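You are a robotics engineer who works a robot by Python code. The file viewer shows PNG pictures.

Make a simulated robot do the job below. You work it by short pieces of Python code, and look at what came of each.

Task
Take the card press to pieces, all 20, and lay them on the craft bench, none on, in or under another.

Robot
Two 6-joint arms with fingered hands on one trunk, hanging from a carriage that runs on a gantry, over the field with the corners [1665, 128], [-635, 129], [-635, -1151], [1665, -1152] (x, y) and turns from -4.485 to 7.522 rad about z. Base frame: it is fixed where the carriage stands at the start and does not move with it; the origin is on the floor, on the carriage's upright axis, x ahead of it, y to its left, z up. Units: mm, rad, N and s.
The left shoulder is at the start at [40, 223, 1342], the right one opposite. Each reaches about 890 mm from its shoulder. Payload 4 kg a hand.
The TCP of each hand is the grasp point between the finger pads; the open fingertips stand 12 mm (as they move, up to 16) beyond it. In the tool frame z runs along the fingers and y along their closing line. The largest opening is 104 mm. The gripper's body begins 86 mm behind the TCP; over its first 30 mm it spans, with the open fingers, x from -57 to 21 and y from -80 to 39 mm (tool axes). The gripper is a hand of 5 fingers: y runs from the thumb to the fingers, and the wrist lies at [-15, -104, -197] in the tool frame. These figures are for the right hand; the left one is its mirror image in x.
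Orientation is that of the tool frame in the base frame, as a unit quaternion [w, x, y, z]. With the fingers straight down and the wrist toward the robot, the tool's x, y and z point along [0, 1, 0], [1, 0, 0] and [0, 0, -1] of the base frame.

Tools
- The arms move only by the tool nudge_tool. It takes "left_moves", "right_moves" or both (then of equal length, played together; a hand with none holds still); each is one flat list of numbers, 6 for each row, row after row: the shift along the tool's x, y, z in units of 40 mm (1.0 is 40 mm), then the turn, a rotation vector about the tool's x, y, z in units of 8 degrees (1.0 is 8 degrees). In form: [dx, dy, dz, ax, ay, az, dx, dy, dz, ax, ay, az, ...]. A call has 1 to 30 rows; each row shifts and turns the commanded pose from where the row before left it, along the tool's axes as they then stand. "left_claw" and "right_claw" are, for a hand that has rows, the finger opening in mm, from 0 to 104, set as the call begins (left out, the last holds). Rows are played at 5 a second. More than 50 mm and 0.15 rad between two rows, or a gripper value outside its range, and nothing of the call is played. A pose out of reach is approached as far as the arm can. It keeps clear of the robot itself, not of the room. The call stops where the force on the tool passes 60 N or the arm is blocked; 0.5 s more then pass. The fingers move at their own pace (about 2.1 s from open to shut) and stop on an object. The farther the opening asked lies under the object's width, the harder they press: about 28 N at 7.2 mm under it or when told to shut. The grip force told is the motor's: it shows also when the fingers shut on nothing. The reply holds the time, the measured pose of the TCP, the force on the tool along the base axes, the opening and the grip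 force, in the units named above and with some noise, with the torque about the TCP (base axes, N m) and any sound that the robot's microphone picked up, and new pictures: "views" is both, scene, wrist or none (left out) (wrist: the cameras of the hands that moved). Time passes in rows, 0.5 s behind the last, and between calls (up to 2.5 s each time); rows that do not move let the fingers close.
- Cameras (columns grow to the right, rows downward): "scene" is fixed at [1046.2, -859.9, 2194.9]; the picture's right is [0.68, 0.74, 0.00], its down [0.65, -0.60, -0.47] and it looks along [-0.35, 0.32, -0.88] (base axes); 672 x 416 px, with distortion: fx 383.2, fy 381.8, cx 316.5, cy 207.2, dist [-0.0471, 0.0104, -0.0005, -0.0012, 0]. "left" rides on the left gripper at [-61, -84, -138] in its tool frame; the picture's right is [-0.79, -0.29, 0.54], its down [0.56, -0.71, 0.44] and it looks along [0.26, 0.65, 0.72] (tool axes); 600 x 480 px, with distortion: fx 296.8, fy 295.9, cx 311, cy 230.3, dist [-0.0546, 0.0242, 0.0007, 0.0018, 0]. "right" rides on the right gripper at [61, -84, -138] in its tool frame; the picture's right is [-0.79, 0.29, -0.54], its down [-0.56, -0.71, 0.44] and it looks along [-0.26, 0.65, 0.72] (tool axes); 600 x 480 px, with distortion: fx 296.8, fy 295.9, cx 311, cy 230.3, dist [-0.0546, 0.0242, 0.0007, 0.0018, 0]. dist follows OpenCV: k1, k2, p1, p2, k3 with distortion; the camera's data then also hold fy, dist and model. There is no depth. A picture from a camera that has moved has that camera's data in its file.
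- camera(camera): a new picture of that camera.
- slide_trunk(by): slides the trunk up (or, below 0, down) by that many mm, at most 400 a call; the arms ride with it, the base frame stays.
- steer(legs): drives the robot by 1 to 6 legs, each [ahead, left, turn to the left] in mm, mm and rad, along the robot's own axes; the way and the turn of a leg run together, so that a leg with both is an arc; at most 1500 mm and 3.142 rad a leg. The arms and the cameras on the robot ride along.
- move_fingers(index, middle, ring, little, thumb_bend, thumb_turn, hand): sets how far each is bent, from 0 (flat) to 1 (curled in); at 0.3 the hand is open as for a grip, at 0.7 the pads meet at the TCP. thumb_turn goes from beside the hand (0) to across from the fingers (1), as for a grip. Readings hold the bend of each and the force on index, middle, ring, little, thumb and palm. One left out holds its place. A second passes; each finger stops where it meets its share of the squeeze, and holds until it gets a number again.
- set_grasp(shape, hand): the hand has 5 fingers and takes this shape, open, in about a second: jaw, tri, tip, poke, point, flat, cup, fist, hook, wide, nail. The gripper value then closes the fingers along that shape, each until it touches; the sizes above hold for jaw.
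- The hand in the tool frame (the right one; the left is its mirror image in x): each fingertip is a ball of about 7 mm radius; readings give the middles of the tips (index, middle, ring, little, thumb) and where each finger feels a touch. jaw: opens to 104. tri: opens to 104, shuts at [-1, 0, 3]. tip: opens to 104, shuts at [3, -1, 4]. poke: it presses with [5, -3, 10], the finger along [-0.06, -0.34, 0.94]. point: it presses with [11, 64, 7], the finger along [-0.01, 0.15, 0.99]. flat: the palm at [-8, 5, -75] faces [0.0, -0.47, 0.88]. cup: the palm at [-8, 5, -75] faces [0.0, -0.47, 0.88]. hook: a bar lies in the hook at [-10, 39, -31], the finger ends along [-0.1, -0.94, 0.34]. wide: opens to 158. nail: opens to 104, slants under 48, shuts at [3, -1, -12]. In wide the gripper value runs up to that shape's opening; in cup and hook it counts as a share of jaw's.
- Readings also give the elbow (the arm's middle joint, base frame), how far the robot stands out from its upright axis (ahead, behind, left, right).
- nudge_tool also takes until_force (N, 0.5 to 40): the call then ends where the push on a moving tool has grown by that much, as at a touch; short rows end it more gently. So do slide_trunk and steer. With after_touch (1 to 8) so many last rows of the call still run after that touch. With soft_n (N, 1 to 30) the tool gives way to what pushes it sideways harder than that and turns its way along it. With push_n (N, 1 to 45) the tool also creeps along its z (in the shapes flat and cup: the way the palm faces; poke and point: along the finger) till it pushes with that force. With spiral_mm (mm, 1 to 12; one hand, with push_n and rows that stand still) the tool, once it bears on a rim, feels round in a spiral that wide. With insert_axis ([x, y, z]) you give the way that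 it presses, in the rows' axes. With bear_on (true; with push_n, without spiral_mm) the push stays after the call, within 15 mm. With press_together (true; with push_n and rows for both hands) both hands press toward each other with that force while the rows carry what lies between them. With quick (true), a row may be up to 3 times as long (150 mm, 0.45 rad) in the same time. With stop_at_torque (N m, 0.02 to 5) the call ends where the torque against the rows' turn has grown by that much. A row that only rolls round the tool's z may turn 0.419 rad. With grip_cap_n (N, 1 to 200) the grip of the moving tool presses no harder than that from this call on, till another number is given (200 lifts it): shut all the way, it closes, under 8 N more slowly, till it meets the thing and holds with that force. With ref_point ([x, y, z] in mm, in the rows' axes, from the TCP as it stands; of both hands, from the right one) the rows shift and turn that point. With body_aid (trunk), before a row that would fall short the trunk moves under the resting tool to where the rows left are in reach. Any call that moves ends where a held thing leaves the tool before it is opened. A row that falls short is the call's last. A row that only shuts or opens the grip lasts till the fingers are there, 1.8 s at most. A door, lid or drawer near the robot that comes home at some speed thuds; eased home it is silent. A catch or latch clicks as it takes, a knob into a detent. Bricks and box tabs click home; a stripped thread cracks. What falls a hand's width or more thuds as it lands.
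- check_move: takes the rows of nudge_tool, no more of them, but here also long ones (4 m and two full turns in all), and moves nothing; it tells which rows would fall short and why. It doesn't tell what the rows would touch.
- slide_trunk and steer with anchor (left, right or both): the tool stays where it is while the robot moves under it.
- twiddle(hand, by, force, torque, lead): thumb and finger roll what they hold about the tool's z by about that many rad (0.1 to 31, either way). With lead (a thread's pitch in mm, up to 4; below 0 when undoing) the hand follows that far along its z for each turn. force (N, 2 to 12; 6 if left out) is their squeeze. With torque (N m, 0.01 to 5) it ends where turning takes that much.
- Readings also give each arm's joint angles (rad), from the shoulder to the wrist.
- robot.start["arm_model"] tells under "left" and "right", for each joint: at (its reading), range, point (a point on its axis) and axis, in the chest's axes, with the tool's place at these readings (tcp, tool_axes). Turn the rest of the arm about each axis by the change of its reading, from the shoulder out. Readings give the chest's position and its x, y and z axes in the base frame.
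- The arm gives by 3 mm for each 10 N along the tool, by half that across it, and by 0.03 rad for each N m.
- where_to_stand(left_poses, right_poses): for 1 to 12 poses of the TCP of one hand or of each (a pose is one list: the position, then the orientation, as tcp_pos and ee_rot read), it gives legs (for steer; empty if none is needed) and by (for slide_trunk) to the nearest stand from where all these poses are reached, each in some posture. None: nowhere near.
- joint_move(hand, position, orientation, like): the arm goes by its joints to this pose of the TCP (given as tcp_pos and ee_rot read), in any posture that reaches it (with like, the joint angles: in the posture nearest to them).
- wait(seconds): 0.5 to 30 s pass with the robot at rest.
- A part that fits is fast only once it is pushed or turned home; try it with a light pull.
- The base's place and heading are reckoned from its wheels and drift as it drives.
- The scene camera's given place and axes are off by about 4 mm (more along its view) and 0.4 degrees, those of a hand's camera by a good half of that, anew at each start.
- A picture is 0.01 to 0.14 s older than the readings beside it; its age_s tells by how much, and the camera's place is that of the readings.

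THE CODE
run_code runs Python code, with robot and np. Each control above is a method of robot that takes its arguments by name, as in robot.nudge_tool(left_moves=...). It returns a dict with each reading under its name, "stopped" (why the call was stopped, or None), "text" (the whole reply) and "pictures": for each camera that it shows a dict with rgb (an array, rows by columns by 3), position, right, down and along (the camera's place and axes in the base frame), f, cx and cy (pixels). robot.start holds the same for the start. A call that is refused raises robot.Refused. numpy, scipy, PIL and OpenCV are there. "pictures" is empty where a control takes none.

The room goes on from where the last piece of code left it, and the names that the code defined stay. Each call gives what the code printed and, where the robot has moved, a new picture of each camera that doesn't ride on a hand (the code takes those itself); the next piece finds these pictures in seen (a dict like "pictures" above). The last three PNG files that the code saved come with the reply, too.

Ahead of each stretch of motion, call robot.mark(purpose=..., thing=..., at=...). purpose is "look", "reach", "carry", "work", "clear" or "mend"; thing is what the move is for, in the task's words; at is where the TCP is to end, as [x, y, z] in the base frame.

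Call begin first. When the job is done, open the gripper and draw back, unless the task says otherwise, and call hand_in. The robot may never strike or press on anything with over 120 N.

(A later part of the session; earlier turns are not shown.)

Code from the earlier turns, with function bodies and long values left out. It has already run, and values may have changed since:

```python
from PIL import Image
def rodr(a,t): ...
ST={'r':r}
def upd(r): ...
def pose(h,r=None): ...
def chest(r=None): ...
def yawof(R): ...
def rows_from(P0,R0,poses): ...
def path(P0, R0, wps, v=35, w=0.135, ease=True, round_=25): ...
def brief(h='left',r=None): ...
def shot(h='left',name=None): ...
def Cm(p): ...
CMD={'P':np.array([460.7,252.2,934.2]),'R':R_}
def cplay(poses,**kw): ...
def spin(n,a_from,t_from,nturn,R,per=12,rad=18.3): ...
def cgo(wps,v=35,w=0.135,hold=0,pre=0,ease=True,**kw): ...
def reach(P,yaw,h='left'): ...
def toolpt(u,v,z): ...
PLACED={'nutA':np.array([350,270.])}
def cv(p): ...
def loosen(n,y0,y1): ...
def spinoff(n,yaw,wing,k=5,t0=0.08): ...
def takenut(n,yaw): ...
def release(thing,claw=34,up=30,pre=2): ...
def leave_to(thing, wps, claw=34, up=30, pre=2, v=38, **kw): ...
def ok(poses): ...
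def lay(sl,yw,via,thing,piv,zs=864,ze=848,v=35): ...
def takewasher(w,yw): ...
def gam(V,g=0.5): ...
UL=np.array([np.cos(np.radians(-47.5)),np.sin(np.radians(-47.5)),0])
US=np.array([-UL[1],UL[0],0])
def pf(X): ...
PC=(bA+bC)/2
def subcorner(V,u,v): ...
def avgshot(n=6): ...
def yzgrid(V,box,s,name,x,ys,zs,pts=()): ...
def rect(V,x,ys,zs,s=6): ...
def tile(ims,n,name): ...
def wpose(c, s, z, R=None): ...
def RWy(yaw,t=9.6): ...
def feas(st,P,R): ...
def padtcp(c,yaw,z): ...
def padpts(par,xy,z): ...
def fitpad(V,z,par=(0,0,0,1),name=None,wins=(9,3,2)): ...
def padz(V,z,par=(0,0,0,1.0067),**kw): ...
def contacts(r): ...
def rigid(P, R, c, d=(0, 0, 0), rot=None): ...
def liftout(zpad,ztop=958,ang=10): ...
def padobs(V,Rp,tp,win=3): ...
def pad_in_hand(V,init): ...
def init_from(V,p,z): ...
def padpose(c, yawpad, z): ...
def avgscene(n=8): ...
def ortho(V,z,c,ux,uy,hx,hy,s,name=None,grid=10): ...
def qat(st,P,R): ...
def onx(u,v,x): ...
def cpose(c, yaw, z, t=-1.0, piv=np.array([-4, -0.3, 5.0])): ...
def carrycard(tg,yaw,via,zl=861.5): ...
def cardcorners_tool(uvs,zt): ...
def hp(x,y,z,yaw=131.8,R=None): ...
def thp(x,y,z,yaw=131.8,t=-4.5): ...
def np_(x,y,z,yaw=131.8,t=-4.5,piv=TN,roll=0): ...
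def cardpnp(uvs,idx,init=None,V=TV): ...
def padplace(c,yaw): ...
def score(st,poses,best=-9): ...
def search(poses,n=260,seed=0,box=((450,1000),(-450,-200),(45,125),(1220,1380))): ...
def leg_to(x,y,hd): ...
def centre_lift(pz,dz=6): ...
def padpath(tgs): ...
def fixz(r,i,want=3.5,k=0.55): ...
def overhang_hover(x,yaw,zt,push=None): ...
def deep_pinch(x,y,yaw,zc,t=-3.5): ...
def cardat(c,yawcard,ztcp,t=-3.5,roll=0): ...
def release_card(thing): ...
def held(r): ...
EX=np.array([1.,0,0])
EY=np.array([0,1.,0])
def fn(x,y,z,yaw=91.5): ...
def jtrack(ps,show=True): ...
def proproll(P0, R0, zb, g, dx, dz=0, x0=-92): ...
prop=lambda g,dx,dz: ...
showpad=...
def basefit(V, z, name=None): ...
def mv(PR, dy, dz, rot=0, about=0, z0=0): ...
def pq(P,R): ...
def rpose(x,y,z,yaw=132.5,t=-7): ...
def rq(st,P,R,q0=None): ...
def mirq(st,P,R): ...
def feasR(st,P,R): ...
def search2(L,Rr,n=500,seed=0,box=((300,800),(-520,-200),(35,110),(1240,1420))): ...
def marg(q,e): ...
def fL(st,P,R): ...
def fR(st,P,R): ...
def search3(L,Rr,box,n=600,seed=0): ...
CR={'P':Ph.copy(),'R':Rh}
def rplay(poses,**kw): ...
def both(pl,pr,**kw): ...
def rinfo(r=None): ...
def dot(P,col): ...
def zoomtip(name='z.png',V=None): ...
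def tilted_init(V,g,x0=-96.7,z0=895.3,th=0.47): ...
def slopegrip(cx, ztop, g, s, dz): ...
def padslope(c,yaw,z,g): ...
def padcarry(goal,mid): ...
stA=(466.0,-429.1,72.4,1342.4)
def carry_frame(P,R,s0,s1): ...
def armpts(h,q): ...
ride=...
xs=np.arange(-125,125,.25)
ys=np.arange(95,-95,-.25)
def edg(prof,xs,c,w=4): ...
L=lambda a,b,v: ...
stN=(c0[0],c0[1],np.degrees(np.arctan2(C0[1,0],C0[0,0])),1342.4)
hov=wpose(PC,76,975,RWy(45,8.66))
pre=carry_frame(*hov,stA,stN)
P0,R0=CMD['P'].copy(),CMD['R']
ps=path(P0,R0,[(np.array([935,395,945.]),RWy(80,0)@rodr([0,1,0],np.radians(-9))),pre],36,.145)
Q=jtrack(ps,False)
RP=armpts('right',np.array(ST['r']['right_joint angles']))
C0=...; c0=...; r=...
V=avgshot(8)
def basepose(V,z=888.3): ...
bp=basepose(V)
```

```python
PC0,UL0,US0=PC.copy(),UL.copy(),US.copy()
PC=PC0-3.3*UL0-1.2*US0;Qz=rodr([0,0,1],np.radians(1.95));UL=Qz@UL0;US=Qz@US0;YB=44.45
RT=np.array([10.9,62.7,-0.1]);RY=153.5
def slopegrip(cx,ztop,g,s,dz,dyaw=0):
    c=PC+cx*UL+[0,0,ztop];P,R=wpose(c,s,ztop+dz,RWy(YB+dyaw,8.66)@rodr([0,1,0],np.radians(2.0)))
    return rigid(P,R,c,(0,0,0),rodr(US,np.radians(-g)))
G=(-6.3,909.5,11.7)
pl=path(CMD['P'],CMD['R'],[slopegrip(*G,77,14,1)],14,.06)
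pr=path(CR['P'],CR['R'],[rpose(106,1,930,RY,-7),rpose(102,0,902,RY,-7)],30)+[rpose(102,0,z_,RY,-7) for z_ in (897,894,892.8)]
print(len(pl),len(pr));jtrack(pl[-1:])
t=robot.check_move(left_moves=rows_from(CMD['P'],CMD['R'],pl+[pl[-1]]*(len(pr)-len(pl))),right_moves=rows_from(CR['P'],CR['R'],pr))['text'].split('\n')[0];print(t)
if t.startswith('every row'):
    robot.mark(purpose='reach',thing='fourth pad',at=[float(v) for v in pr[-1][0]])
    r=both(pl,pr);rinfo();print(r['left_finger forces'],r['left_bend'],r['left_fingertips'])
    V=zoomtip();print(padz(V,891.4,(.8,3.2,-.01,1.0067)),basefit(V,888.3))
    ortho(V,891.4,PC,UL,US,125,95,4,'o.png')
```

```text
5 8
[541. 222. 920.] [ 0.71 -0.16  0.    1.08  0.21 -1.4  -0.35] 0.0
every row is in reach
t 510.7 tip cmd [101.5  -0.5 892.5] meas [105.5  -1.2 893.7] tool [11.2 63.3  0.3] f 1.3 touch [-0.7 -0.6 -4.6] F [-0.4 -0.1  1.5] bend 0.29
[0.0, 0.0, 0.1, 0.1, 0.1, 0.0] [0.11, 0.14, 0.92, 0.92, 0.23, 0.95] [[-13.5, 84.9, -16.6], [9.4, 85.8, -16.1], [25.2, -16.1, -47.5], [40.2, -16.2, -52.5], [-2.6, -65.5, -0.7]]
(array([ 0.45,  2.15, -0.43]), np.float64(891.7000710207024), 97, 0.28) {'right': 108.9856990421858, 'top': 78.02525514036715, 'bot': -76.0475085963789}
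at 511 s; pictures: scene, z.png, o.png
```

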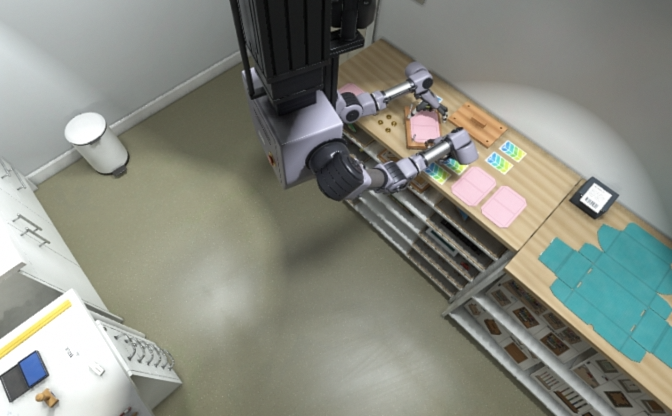

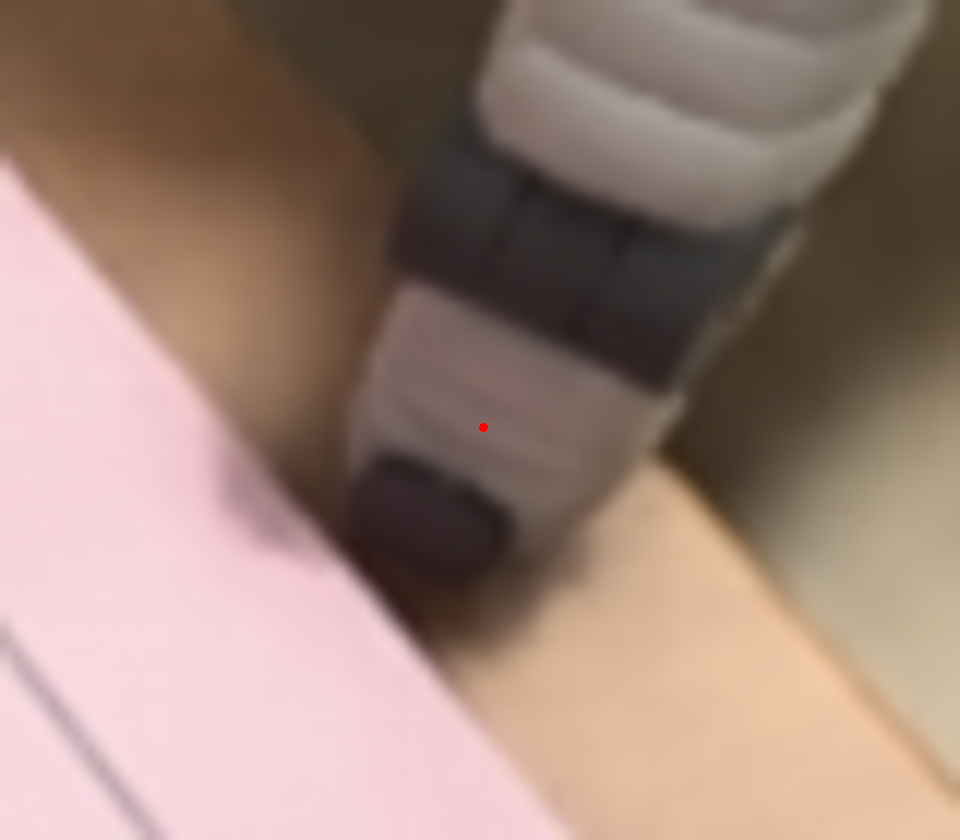

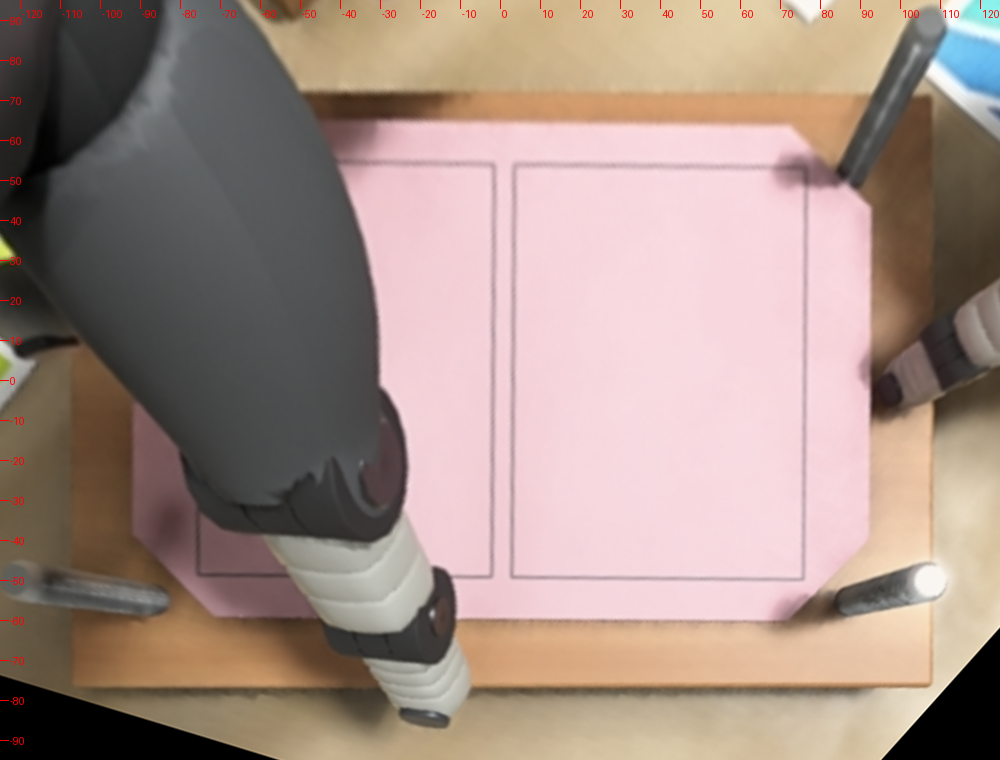

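```python
robot.mark(purpose='work',thing='fourth pad',at=[float(v) for v in rpose(91.5,0,929,RY,-7)[0]])
r=rplay([rpose(100,0,893.1,RY,-7),rpose(97.5,0,893.2,RY,-7),rpose(95.3,0,893.3,RY,-7),rpose(93.8,0,893.4,RY,-7)]);rinfo()
V=zoomtip();print(padz(V,891.4,(-4,-.5,0,1.0067)),basefit(V,888.3))
ortho(V,891.4,PC,UL,US,125,95,4,'o.png');W=shot('right','r.png')
```

```text
t 511.7 tip cmd [ 94.7  -0.4 893. ] meas [ 97.9  -1.1 893.8] tool [11.6 61.9  0.2] f 2.8 touch [-4.6  1.3 -4.1] F [2.4 0.3 2.1] bend 0.3
(array([-3.22, -0.64,  0.86]), np.float64(891.4034910709613), 97, 0.2) {'right': 109.0416085590289, 'top': 77.26317697578351, 'bot': -76.2200846505512}
at 512 s; pictures: scene, z.png, o.png, r.png
```

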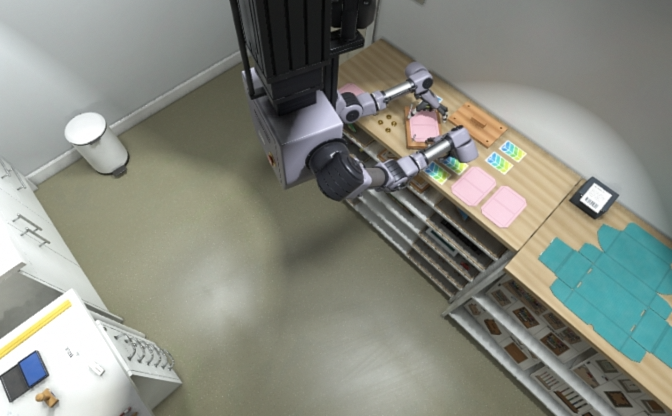

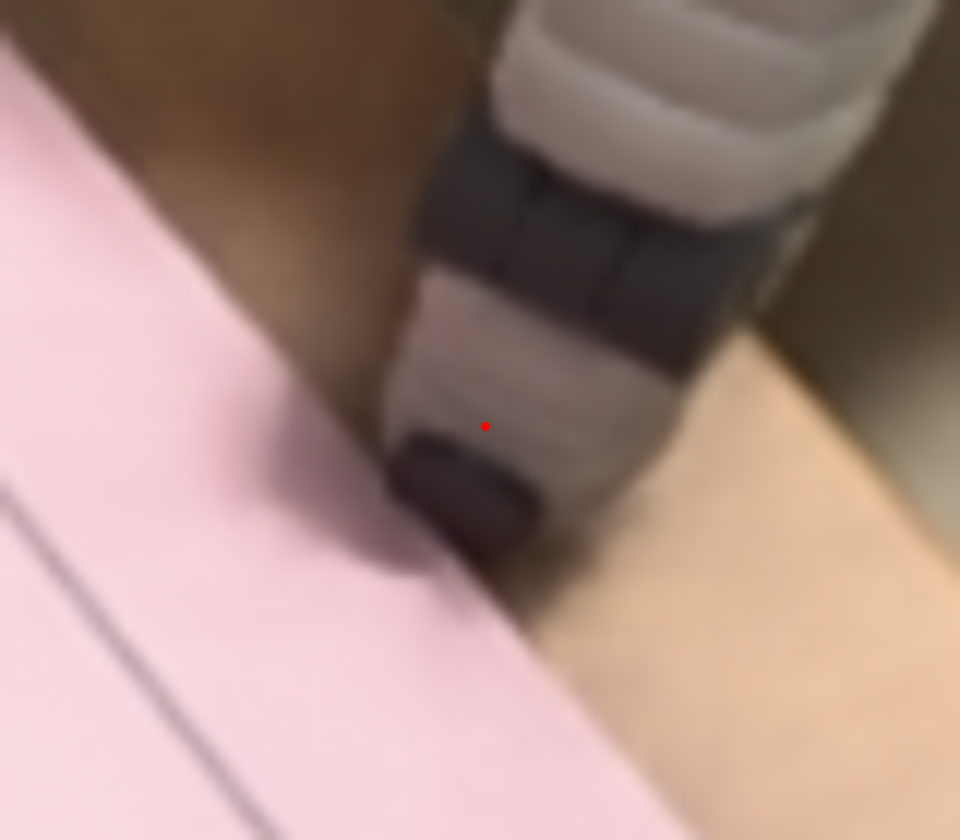

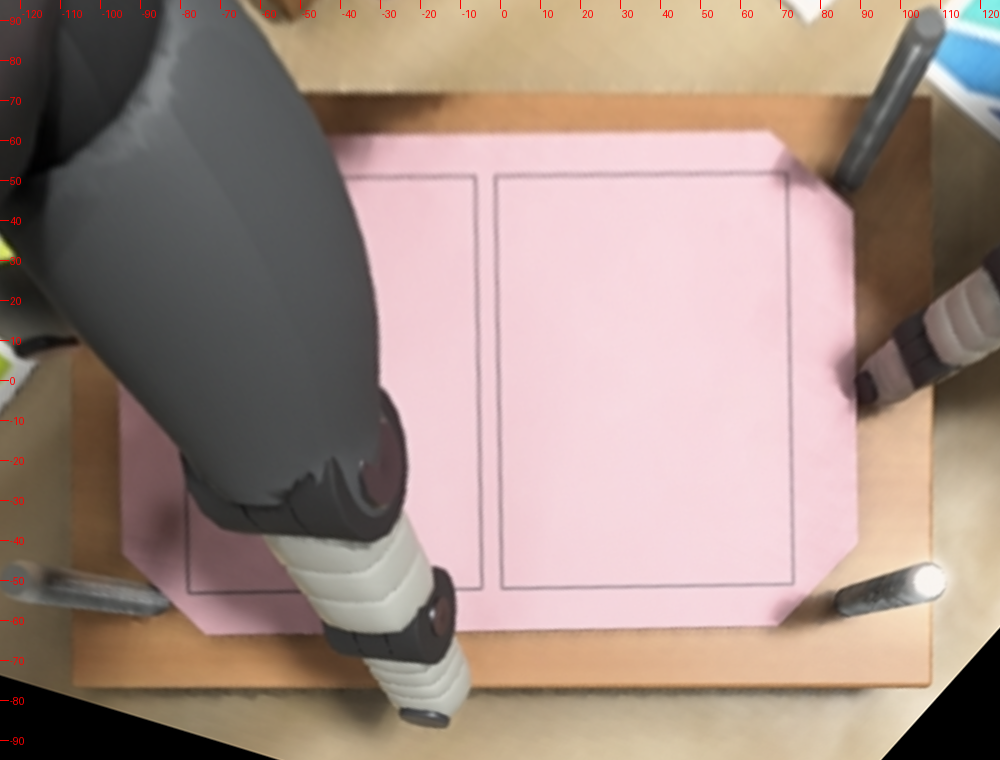

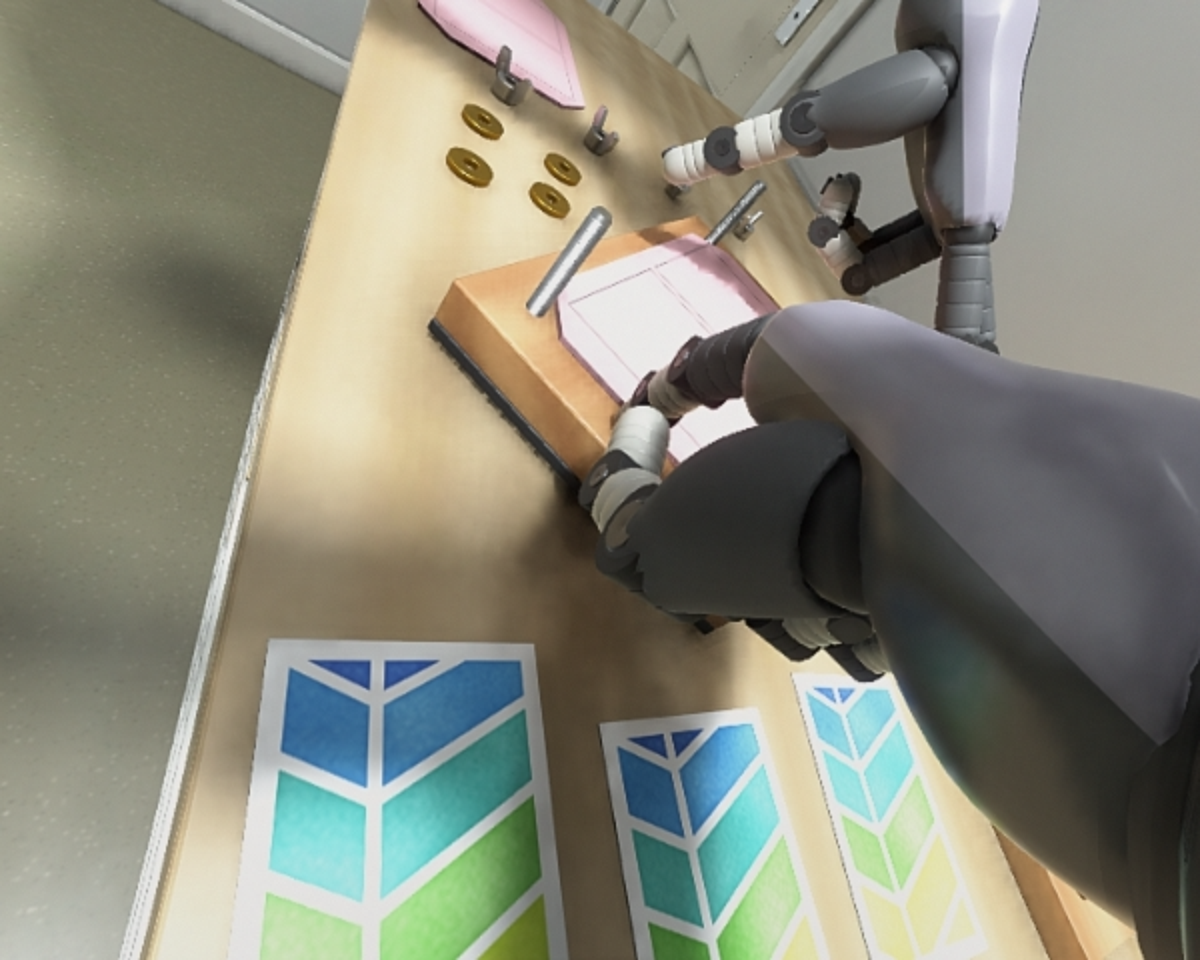

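```python
r=rplay([rpose(93.3,0,894.5,RY,-7),rpose(93.3,0,898,RY,-7),rpose(93.3,0,904,RY,-7)]);rinfo()
V=zoomtip();W=shot('right','r.png')
Rp,tp=showpad(V,tilted_init(V,3.0,x0=-95.3,z0=891.4,th=.8))
```

```text
t 512.8 tip cmd [ 95.    0.8 903.2] meas [ 98.1   0.9 903. ] tool [10.7 60.7  0.5] f 1.8 touch [-7.9  0.9 -4.8] F [ 2.1 -1.2 -0.9] bend 0.31
tool [[-3.4, 74.1, 13.1], [-3.6, -47.0, 34.4], [-94.7, 15.8, 35.8], [87.7, 11.3, 11.7]] 
press [[-4.2, 61.1, 896.3], [-2.2, -61.9, 893.8], [88.7, 1.1, 898.4], [-95.1, -1.9, 891.8]]
at 513 s; pictures: scene, z.png, r.png
```

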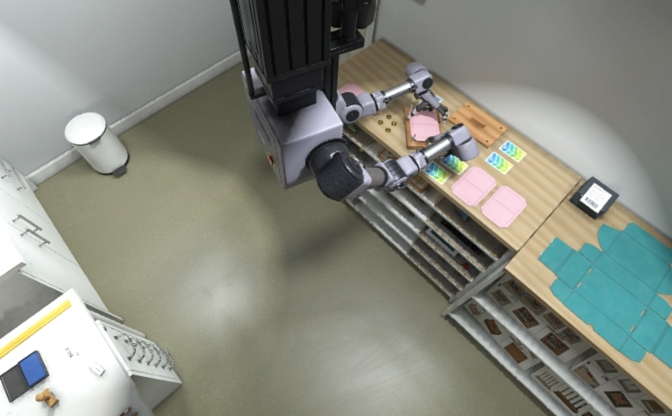

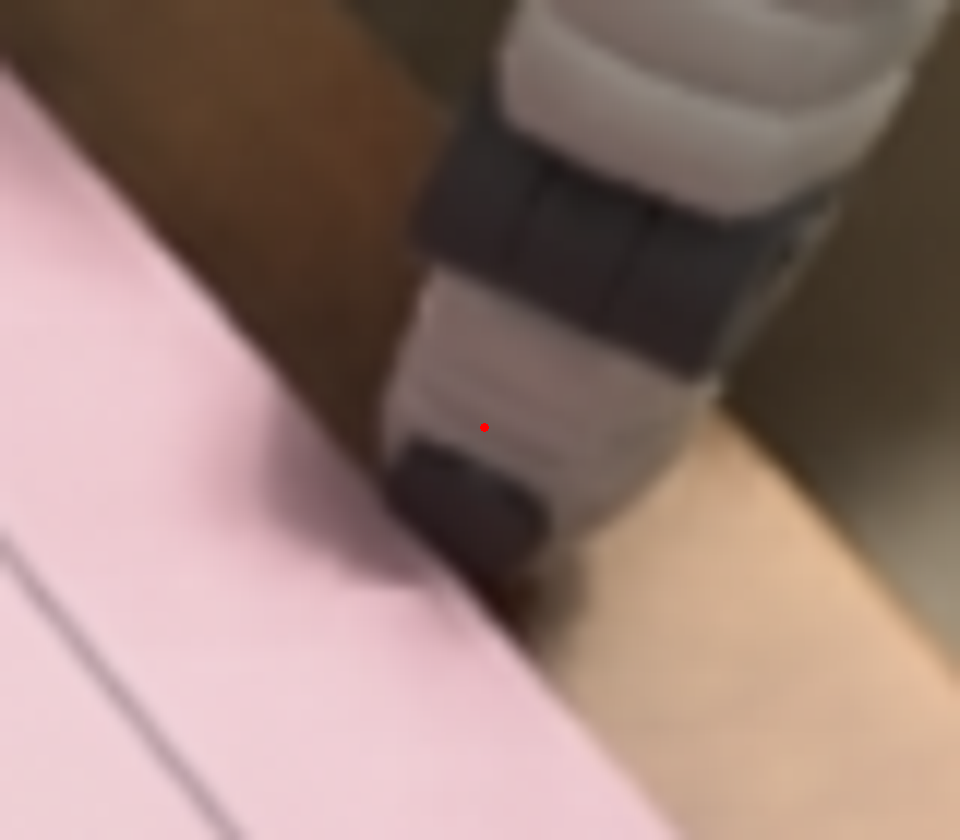

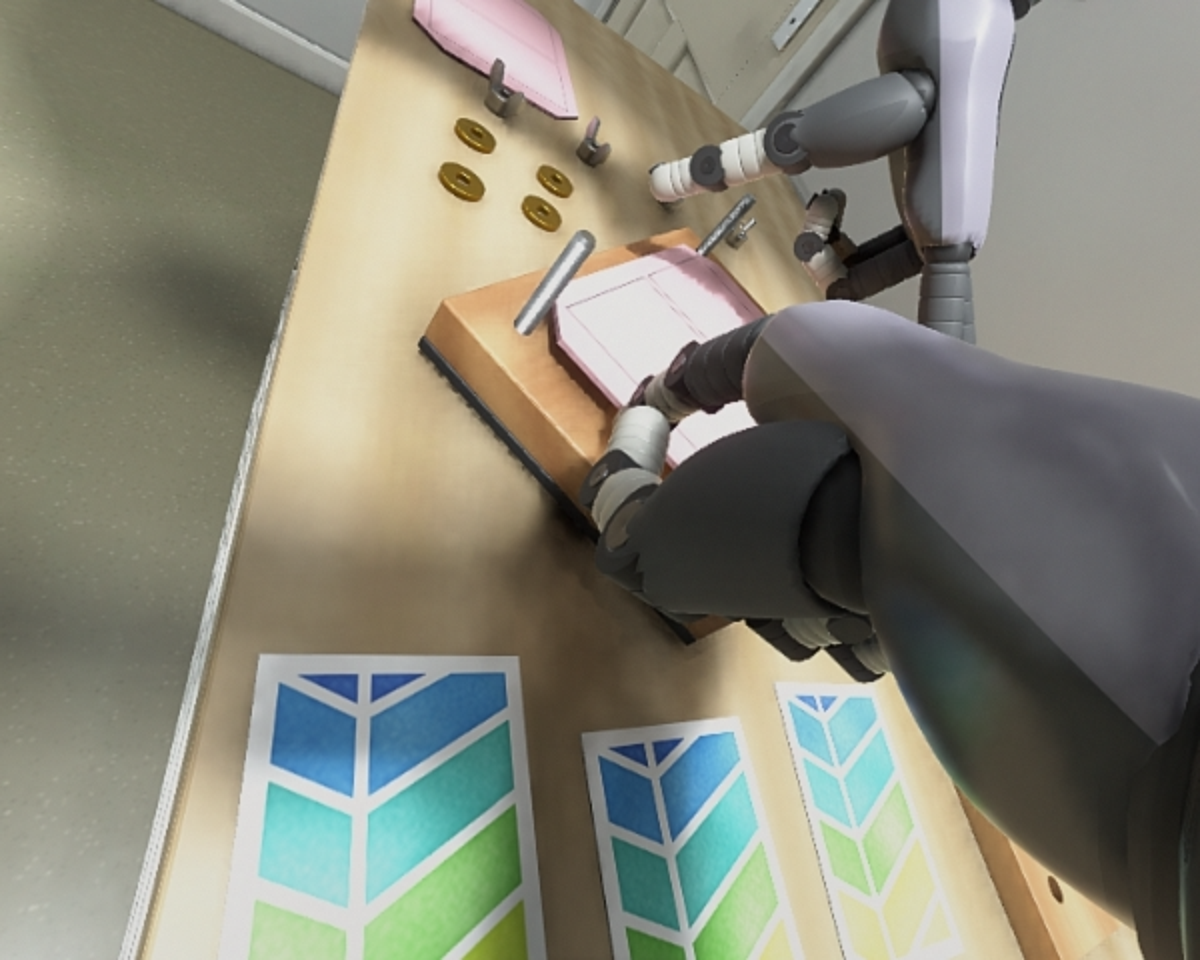

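```python
r=rplay([rpose(92.6,0,909,RY,-7),rpose(92.0,0,917,RY,-7),rpose(91.0,0,925,RY,-7),rpose(90.0,0,931,RY,-7)]);rinfo()
V=avgshot(4);Image.fromarray(V['rgb']).resize((1200,960),Image.BICUBIC).save('l.png');W=shot('right','r.png')
Rp,tp=showpad(V,tilted_init(V,11.2,x0=-95.5,z0=890.6,th=.8))
```

```text
t 514.1 tip cmd [ 90.3   0.  930.2] meas [ 94.3  -2.2 929.4] tool [11.  62.3  0.7] f 5.1 touch [-7.2  1.  -3.6] F [ 5.4 -0.2  0.4] bend 0.3
tool [[-3.6, 71.7, -1.0], [-3.8, -49.5, 20.1], [-95.7, 10.9, 7.4], [88.2, 11.3, 11.6]] 
press [[-6.5, 60.9, 910.5], [-4.4, -62.1, 908.2], [84.9, 0.6, 926.9], [-95.7, -1.8, 891.8]]
at 514 s; pictures: scene, l.png, r.png
```

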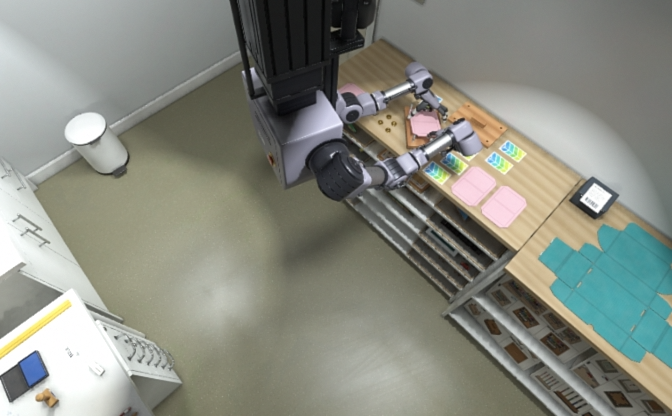

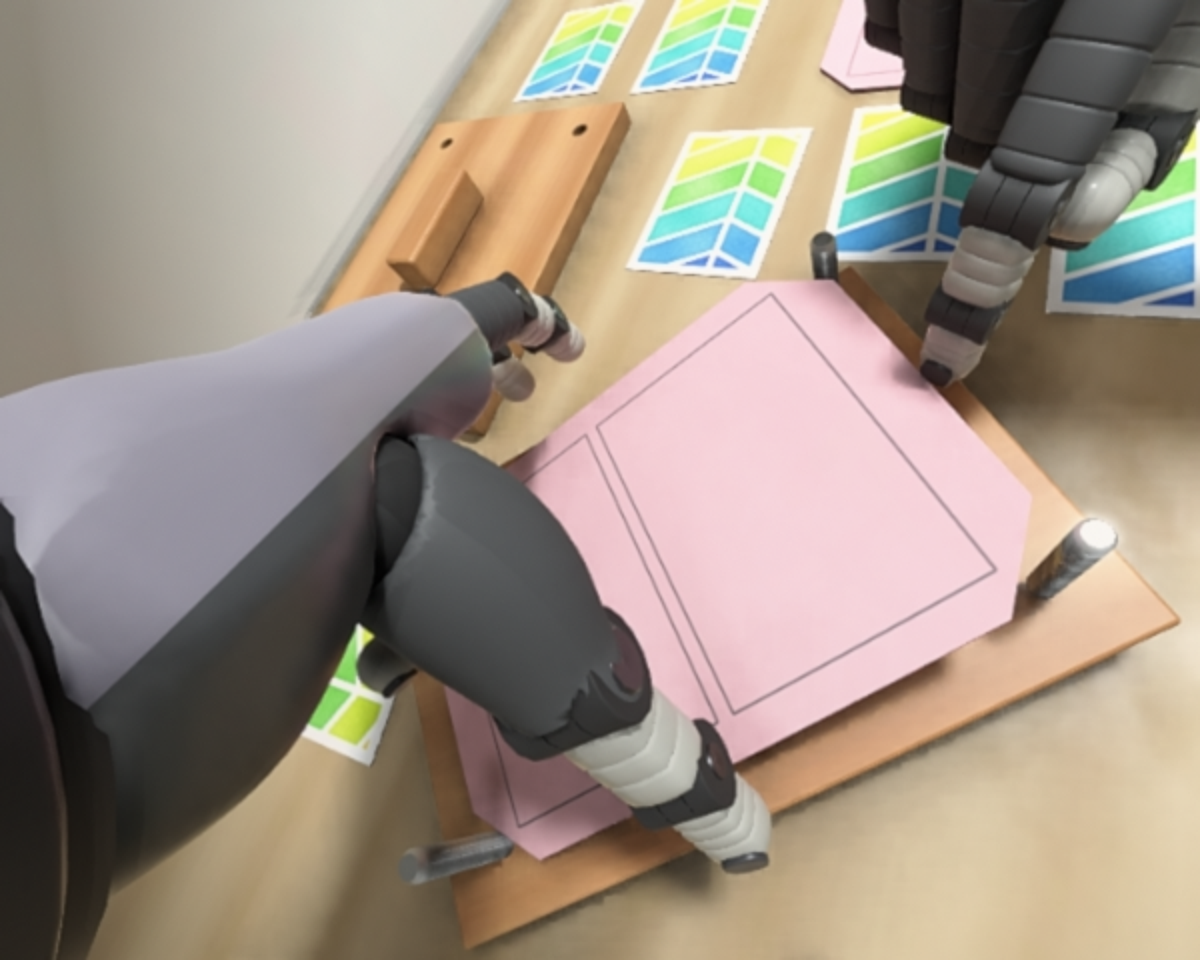

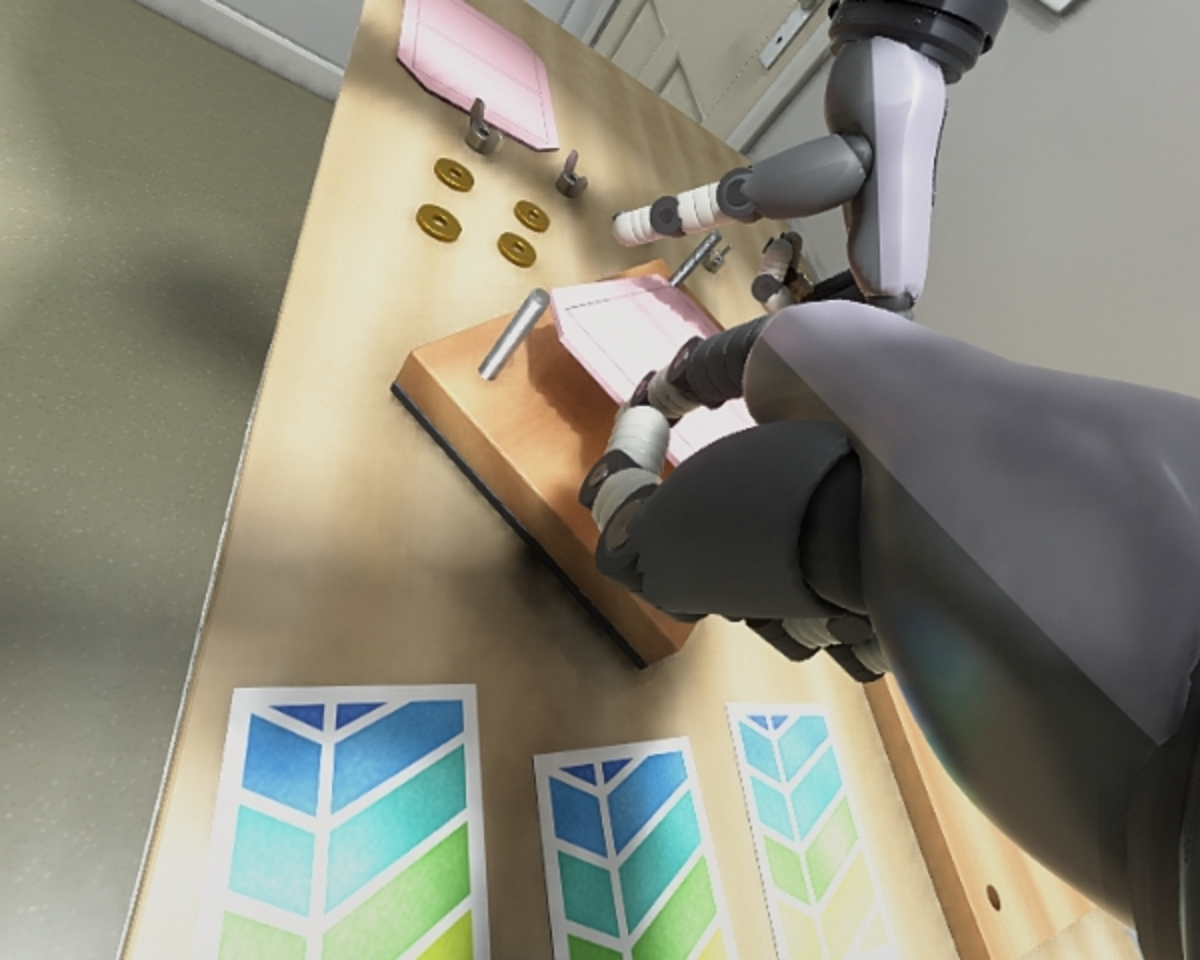

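```python
G=(-5.6,909.4,11.0)
pl=[slopegrip(*G,s,dz,1.8) for s,dz in ((76,9),(75,1),(73.5,-5),(71,-7.8),(68.8,-7.8),(67.6,-7.8))]
robot.mark(purpose='reach',thing='fourth pad',at=[float(v) for v in pl[-1][0]])
r=both(pl,[rpose(90.7,0,931,RY,-7)],grip_cap_n=5);rinfo();print(r['left_finger forces'],contacts(r),r['left_joint angles'])
V=avgshot(4);Image.fromarray(V['rgb']).resize((1200,960),Image.BICUBIC).save('l.png')
Rp,tp=showpad(V,tilted_init(V,11.0,x0=-95.7,z0=891.6,th=.8))
```

```text
t 516.3 tip cmd [ 90.4  -0.1 930.6] meas [ 95.   -0.5 931. ] tool [10.9 63.   0.3] f 5.5 touch [-7.1  1.  -3.3] F [5.8 0.2 0.6] bend 0.29
[0.3, 0.0, 0.1, 0.0, 0.0, 0.0] [] [0.663, -0.169, 0.0, 1.101, 0.187, -1.367, -0.353]
tool [[-3.6, 76.9, -23.2], [-1.8, -44.4, -3.2], [-94.6, 14.3, -16.9], [89.2, 18.2, -9.5]] 
press [[-5.7, 60.0, 909.7], [-4.0, -63.0, 908.5], [85.3, -0.5, 927.4], [-95.0, -2.6, 890.8]]
at 516 s; pictures: scene, l.png
```

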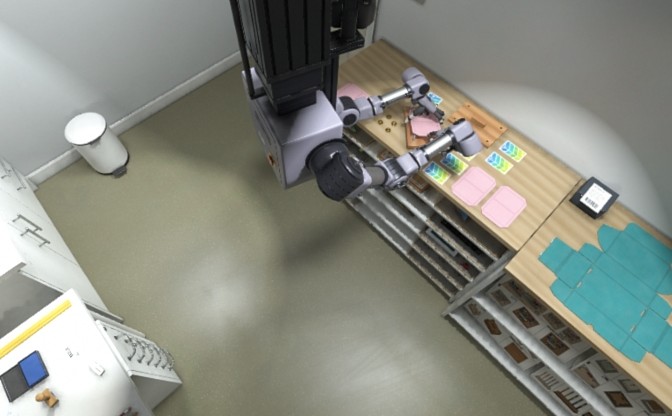

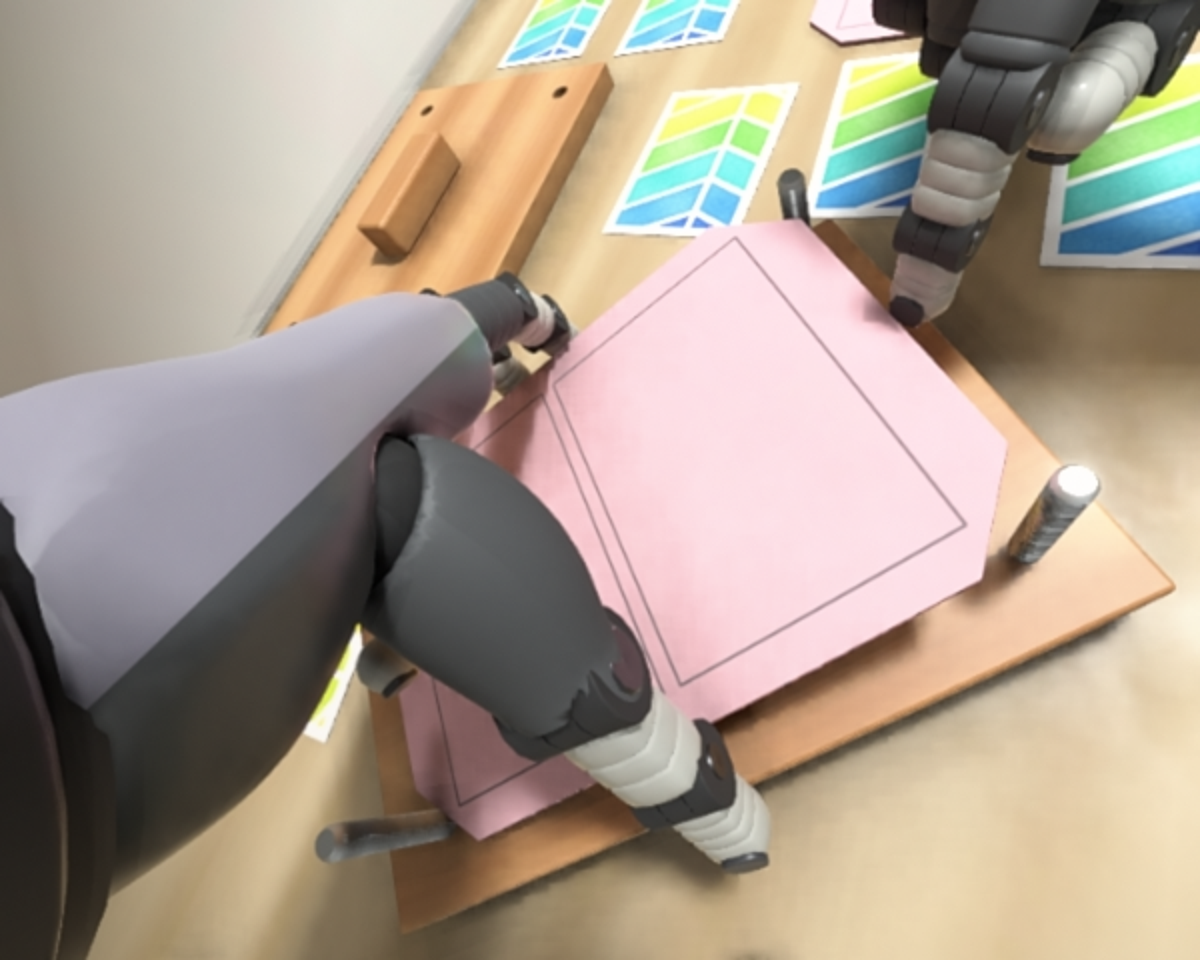

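```python
r=both([slopegrip(*G,66.1,-7.8,1.8)],[rpose(91.2,0,931,RY,-7)],grip_cap_n=5);print(r['left_finger forces'],contacts(r))
r=upd(robot.move_fingers(thumb_bend=.56,hand='left'));print(r['left_finger forces'],r['left_bend'],r['left_fingertips'],r.get('left_touch'),contacts(r));rinfo()
V=avgshot(4);Image.fromarray(V['rgb']).resize((1200,960),Image.BICUBIC).save('l.png')
Rp,tp=showpad(V,(Rp,tp))
```

```text
[1.3, 0.0, 0.0, 0.0, 0.1, 0.0] [('idx', 5.8, 1.3)]
[1.3, 0.0, 0.0, 0.0, 0.4, 0.1] [0.1, 0.14, 0.92, 0.92, 0.33, 0.99] [[-14.5, 86.3, -17.9], [9.4, 85.8, -16.1], [25.2, -16.1, -47.5], [40.2, -16.2, -52.5], [1.0, -52.9, 2.3]] [[-14.2, 77.5, -23.3], None, None, None, [-0.5, -44.2, -3.6]] [('idx', 6.6, 1.3), ('thb', 4.7, 0.4)]
t 518.2 tip cmd [ 90.9  -0.1 930.6] meas [ 95.   -1.5 931.4] tool [10.9 63.   0.3] f 4.4 touch [-8.2  0.5 -4.1] F [4.2 0.7 1.1] bend 0.29
tool [[-4.0, 78.8, -23.9], [-2.3, -42.5, -3.5], [-95.1, 16.2, -17.4], [88.7, 20.0, -9.9]] 
press [[-5.4, 60.4, 910.1], [-3.6, -62.6, 908.6], [85.7, 0.0, 927.7], [-94.6, -2.2, 891.0]]
at 518 s; pictures: scene, l.png
```

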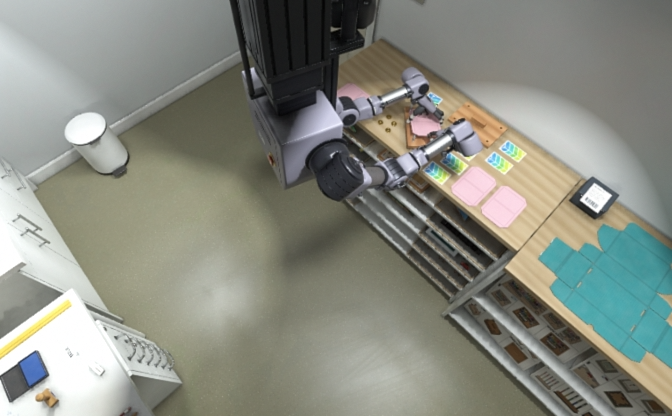

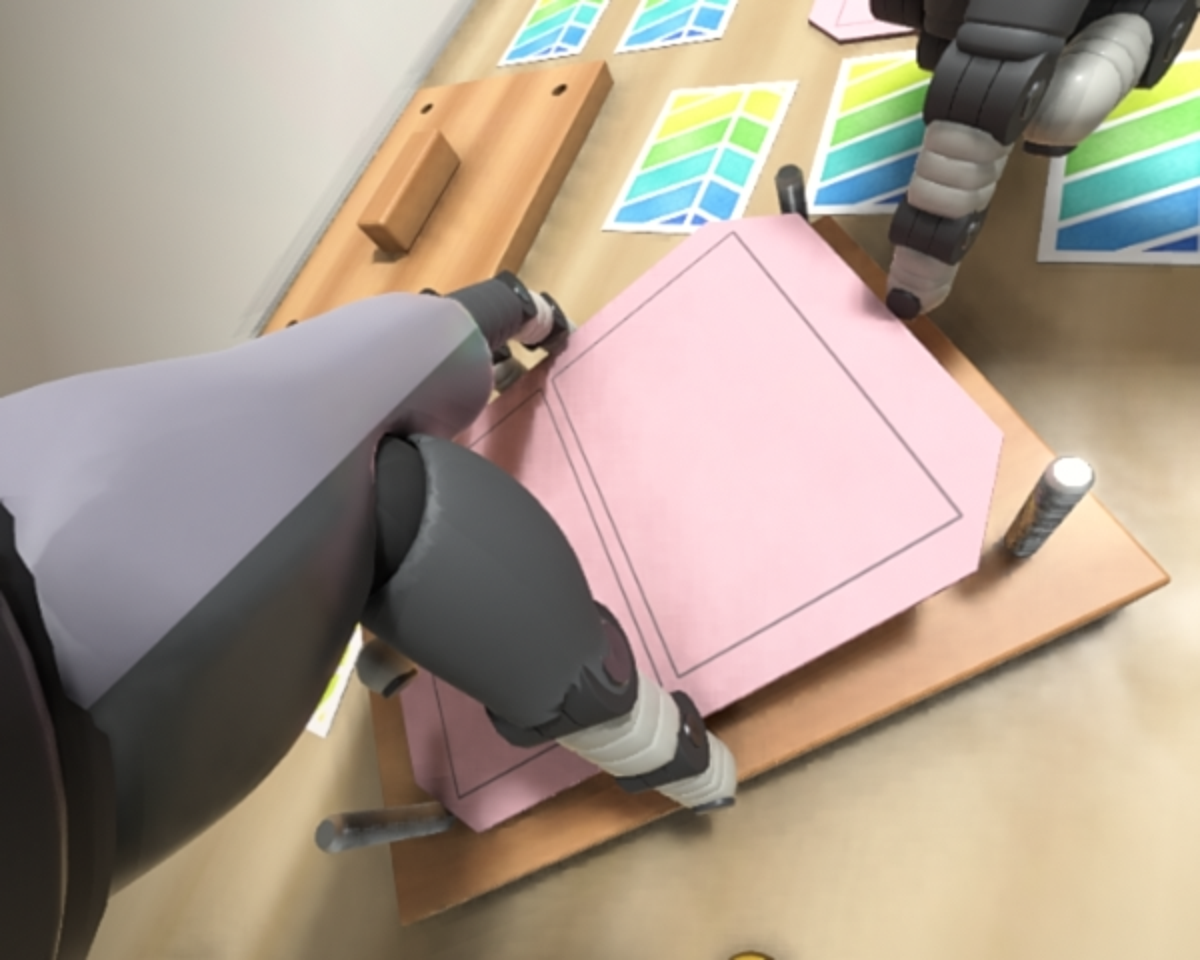

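```python
r=upd(robot.wait(seconds=0.6));print(r['left_finger forces'],r['left_bend'],r['left_fingertips'],r.get('left_touch'),contacts(r));rinfo()
```

```text
[1.1, 0.0, 0.0, 0.0, 0.1, 0.0] [0.1, 0.14, 0.92, 0.92, 0.33, 0.98] [[-14.5, 86.3, -17.9], [9.4, 85.8, -16.1], [25.2, -16.1, -47.5], [40.2, -16.2, -52.5], [-0.3, -53.2, 3.5]] [[-13.9, 77.8, -23.6], None, None, None, None] [('idx', 6.8, 1.1)]
t 518.8 tip cmd [ 90.9  -0.1 930.6] meas [ 94.5  -1.2 930.7] tool [10.9 63.   0.3] f 3.7 touch [-6.4  0.6 -4. ] F [ 3.5 -0.7  0.3] bend 0.29
at 519 s; pictures: scene
```

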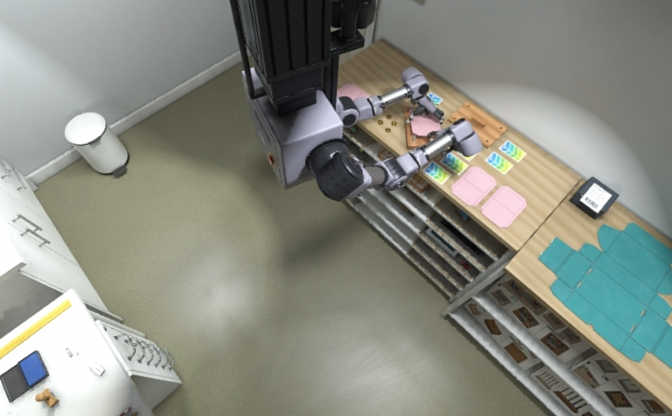

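```python
r=upd(robot.move_fingers(thumb_bend=.56,hand='left'));print(r['left_finger forces'],r['left_bend'],r['left_fingertips'],r.get('left_touch'),contacts(r));rinfo()
V=avgshot(4);Rp,tp=showpad(V,(Rp,tp));print(r['text'])
```

```text
[1.6, 0.3, 0.0, 0.1, 3.0, 0.0] [0.1, 0.14, 0.92, 0.92, 0.33, 0.99] [[-13.1, 86.8, -17.8], [9.4, 85.8, -16.1], [25.2, -16.1, -47.5], [40.2, -16.2, -52.5], [1.5, -50.5, 4.1]] [[-14.1, 78.7, -23.1], None, None, None, [-0.4, -43.1, -2.7]] [('idx', 6.6, 1.6), ('thb', 5.8, 3.0)]
t 520.1 tip cmd [ 91.7  -0.1 929.6] meas [ 95.   -1.6 929.6] tool [11.2 62.1  1.2] f 2.9 touch [-7.   0.7 -3.7] F [ 2.3 -0.8 -0.5] bend 0.29
tool [[-4.2, 79.4, -23.7], [-2.5, -41.8, -3.1], [-95.3, 17.0, -16.6], [88.6, 20.6, -10.2]] 
press [[-5.1, 61.0, 909.8], [-3.3, -61.9, 908.1], [86.0, 0.7, 926.8], [-94.5, -1.5, 891.2]]
time_s: 520.1
left_tcp_pos: [537.7, 209.7, 898.1]
left_ee_rot: [0.045, 0.379, 0.919, -0.102]
left_ft_force: [0.7, -1.6, 1.2]
left_mean force: [0.22, -0.46, 0.16]
left_wrist_torque: [-0.05, 0.05, 0.01]
left_width: 125.3
left_finger_force: 2.3
left_shape: fingers
left_bend: [0.1, 0.14, 0.92, 0.92, 0.33, 0.99]
left_finger forces: [1.6, 0.3, 0.0, 0.1, 3.0, 0.0]
left_fingertips: [[-13.1, 86.8, -17.8], [9.4, 85.8, -16.1], [25.2, -16.1, -47.5], [40.2, -16.2, -52.5], [1.5, -50.5, 4.1]]
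left_touch: [[-14.1, 78.7, -23.1], -, -, -, [-0.4, -43.1, -2.7]]
left_joint angles: [0.656, -0.169, 0.0, 1.112, 0.187, -1.372, -0.351]
left_elbow: [387.2, -116.9, 1095.6]
right_tcp_pos: [682.3, 136.1, 923.8]
right_ee_rot: [-0.029, -0.53, 0.846, 0.049]
right_ft_force: [1.1, -2.2, -0.5]
right_mean force: [2.32, -2.75, 0.18]
right_wrist_torque: [0.02, 0.03, 0.1]
right_width: 0.0
right_finger_force: 0.0
right_shape: point
right_bend: [0.29, 1.0, 1.0, 1.0, 0.99, 0.88]
right_finger forces: [2.9, 0.0, 0.0, 0.0, 0.1, 0.0]
right_fingertips: [[11.2, 62.1, 1.2], [-9.9, -6.7, -56.6], [-26.0, -10.1, -62.0], [-42.3, -11.5, -67.0], [16.7, 30.9, -27.4]]
right_touch: [[8.3, 68.0, 5.7], -, -, -, -]
right_joint angles: [0.689, -0.202, 0.0, 1.126, 0.572, -1.588, -1.227]
right_elbow: [696.4, -206.3, 1101.6]
trunk travel left (down, up): [-675.0, 125.0]
robot x, y, heading: [465.1, -426.8, 1.266]
stands out: [730.0, 94.0, 287.0, 289.0]
chest position: [465.9, -426.5, 1341.8]
chest axes: [[0.2973, 0.9548, -0.0003], [-0.9548, 0.2973, -0.0003], [-0.0002, 0.0004, 1.0]]
at 520 s; pictures: scene
```

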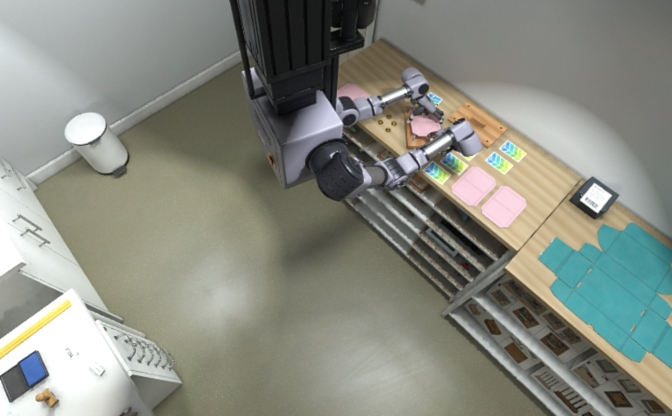

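```python
r=upd(robot.move_fingers(thumb_bend=.56,hand='left'));print(r['left_finger forces'],r['left_bend'],r['left_fingertips'],r.get('left_touch'),contacts(r),r['left_finger_force']);rinfo()
V=avgshot(4);Rp,tp=showpad(V,(Rp,tp))
```

```text
[1.2, 0.1, 0.1, 0.0, 0.4, 0.0] [0.1, 0.14, 0.92, 0.92, 0.33, 1.0] [[-14.0, 87.3, -18.5], [9.4, 85.8, -16.1], [25.2, -16.1, -47.5], [40.2, -16.2, -52.5], [5.0, -52.4, 3.1]] [[-13.7, 78.0, -22.8], None, None, None, [3.4, -44.3, -2.8]] [('idx', 5.6, 1.2), ('thb', 4.8, 0.4)] 0.9
t 521.2 tip cmd [ 90.7  -0.9 930.8] meas [ 94.7  -1.9 930.8] tool [11.6 63.4  0.2] f 4.5 touch [-8.   1.  -4.6] F [ 4.8  0.2 -0.1] bend 0.29
tool [[-4.0, 78.7, -23.7], [-2.3, -42.6, -3.4], [-95.1, 16.1, -17.4], [88.7, 20.0, -9.8]] 
press [[-5.3, 60.3, 910.0], [-3.6, -62.7, 908.5], [85.7, -0.1, 927.7], [-94.6, -2.2, 890.8]]
at 521 s; pictures: scene
```

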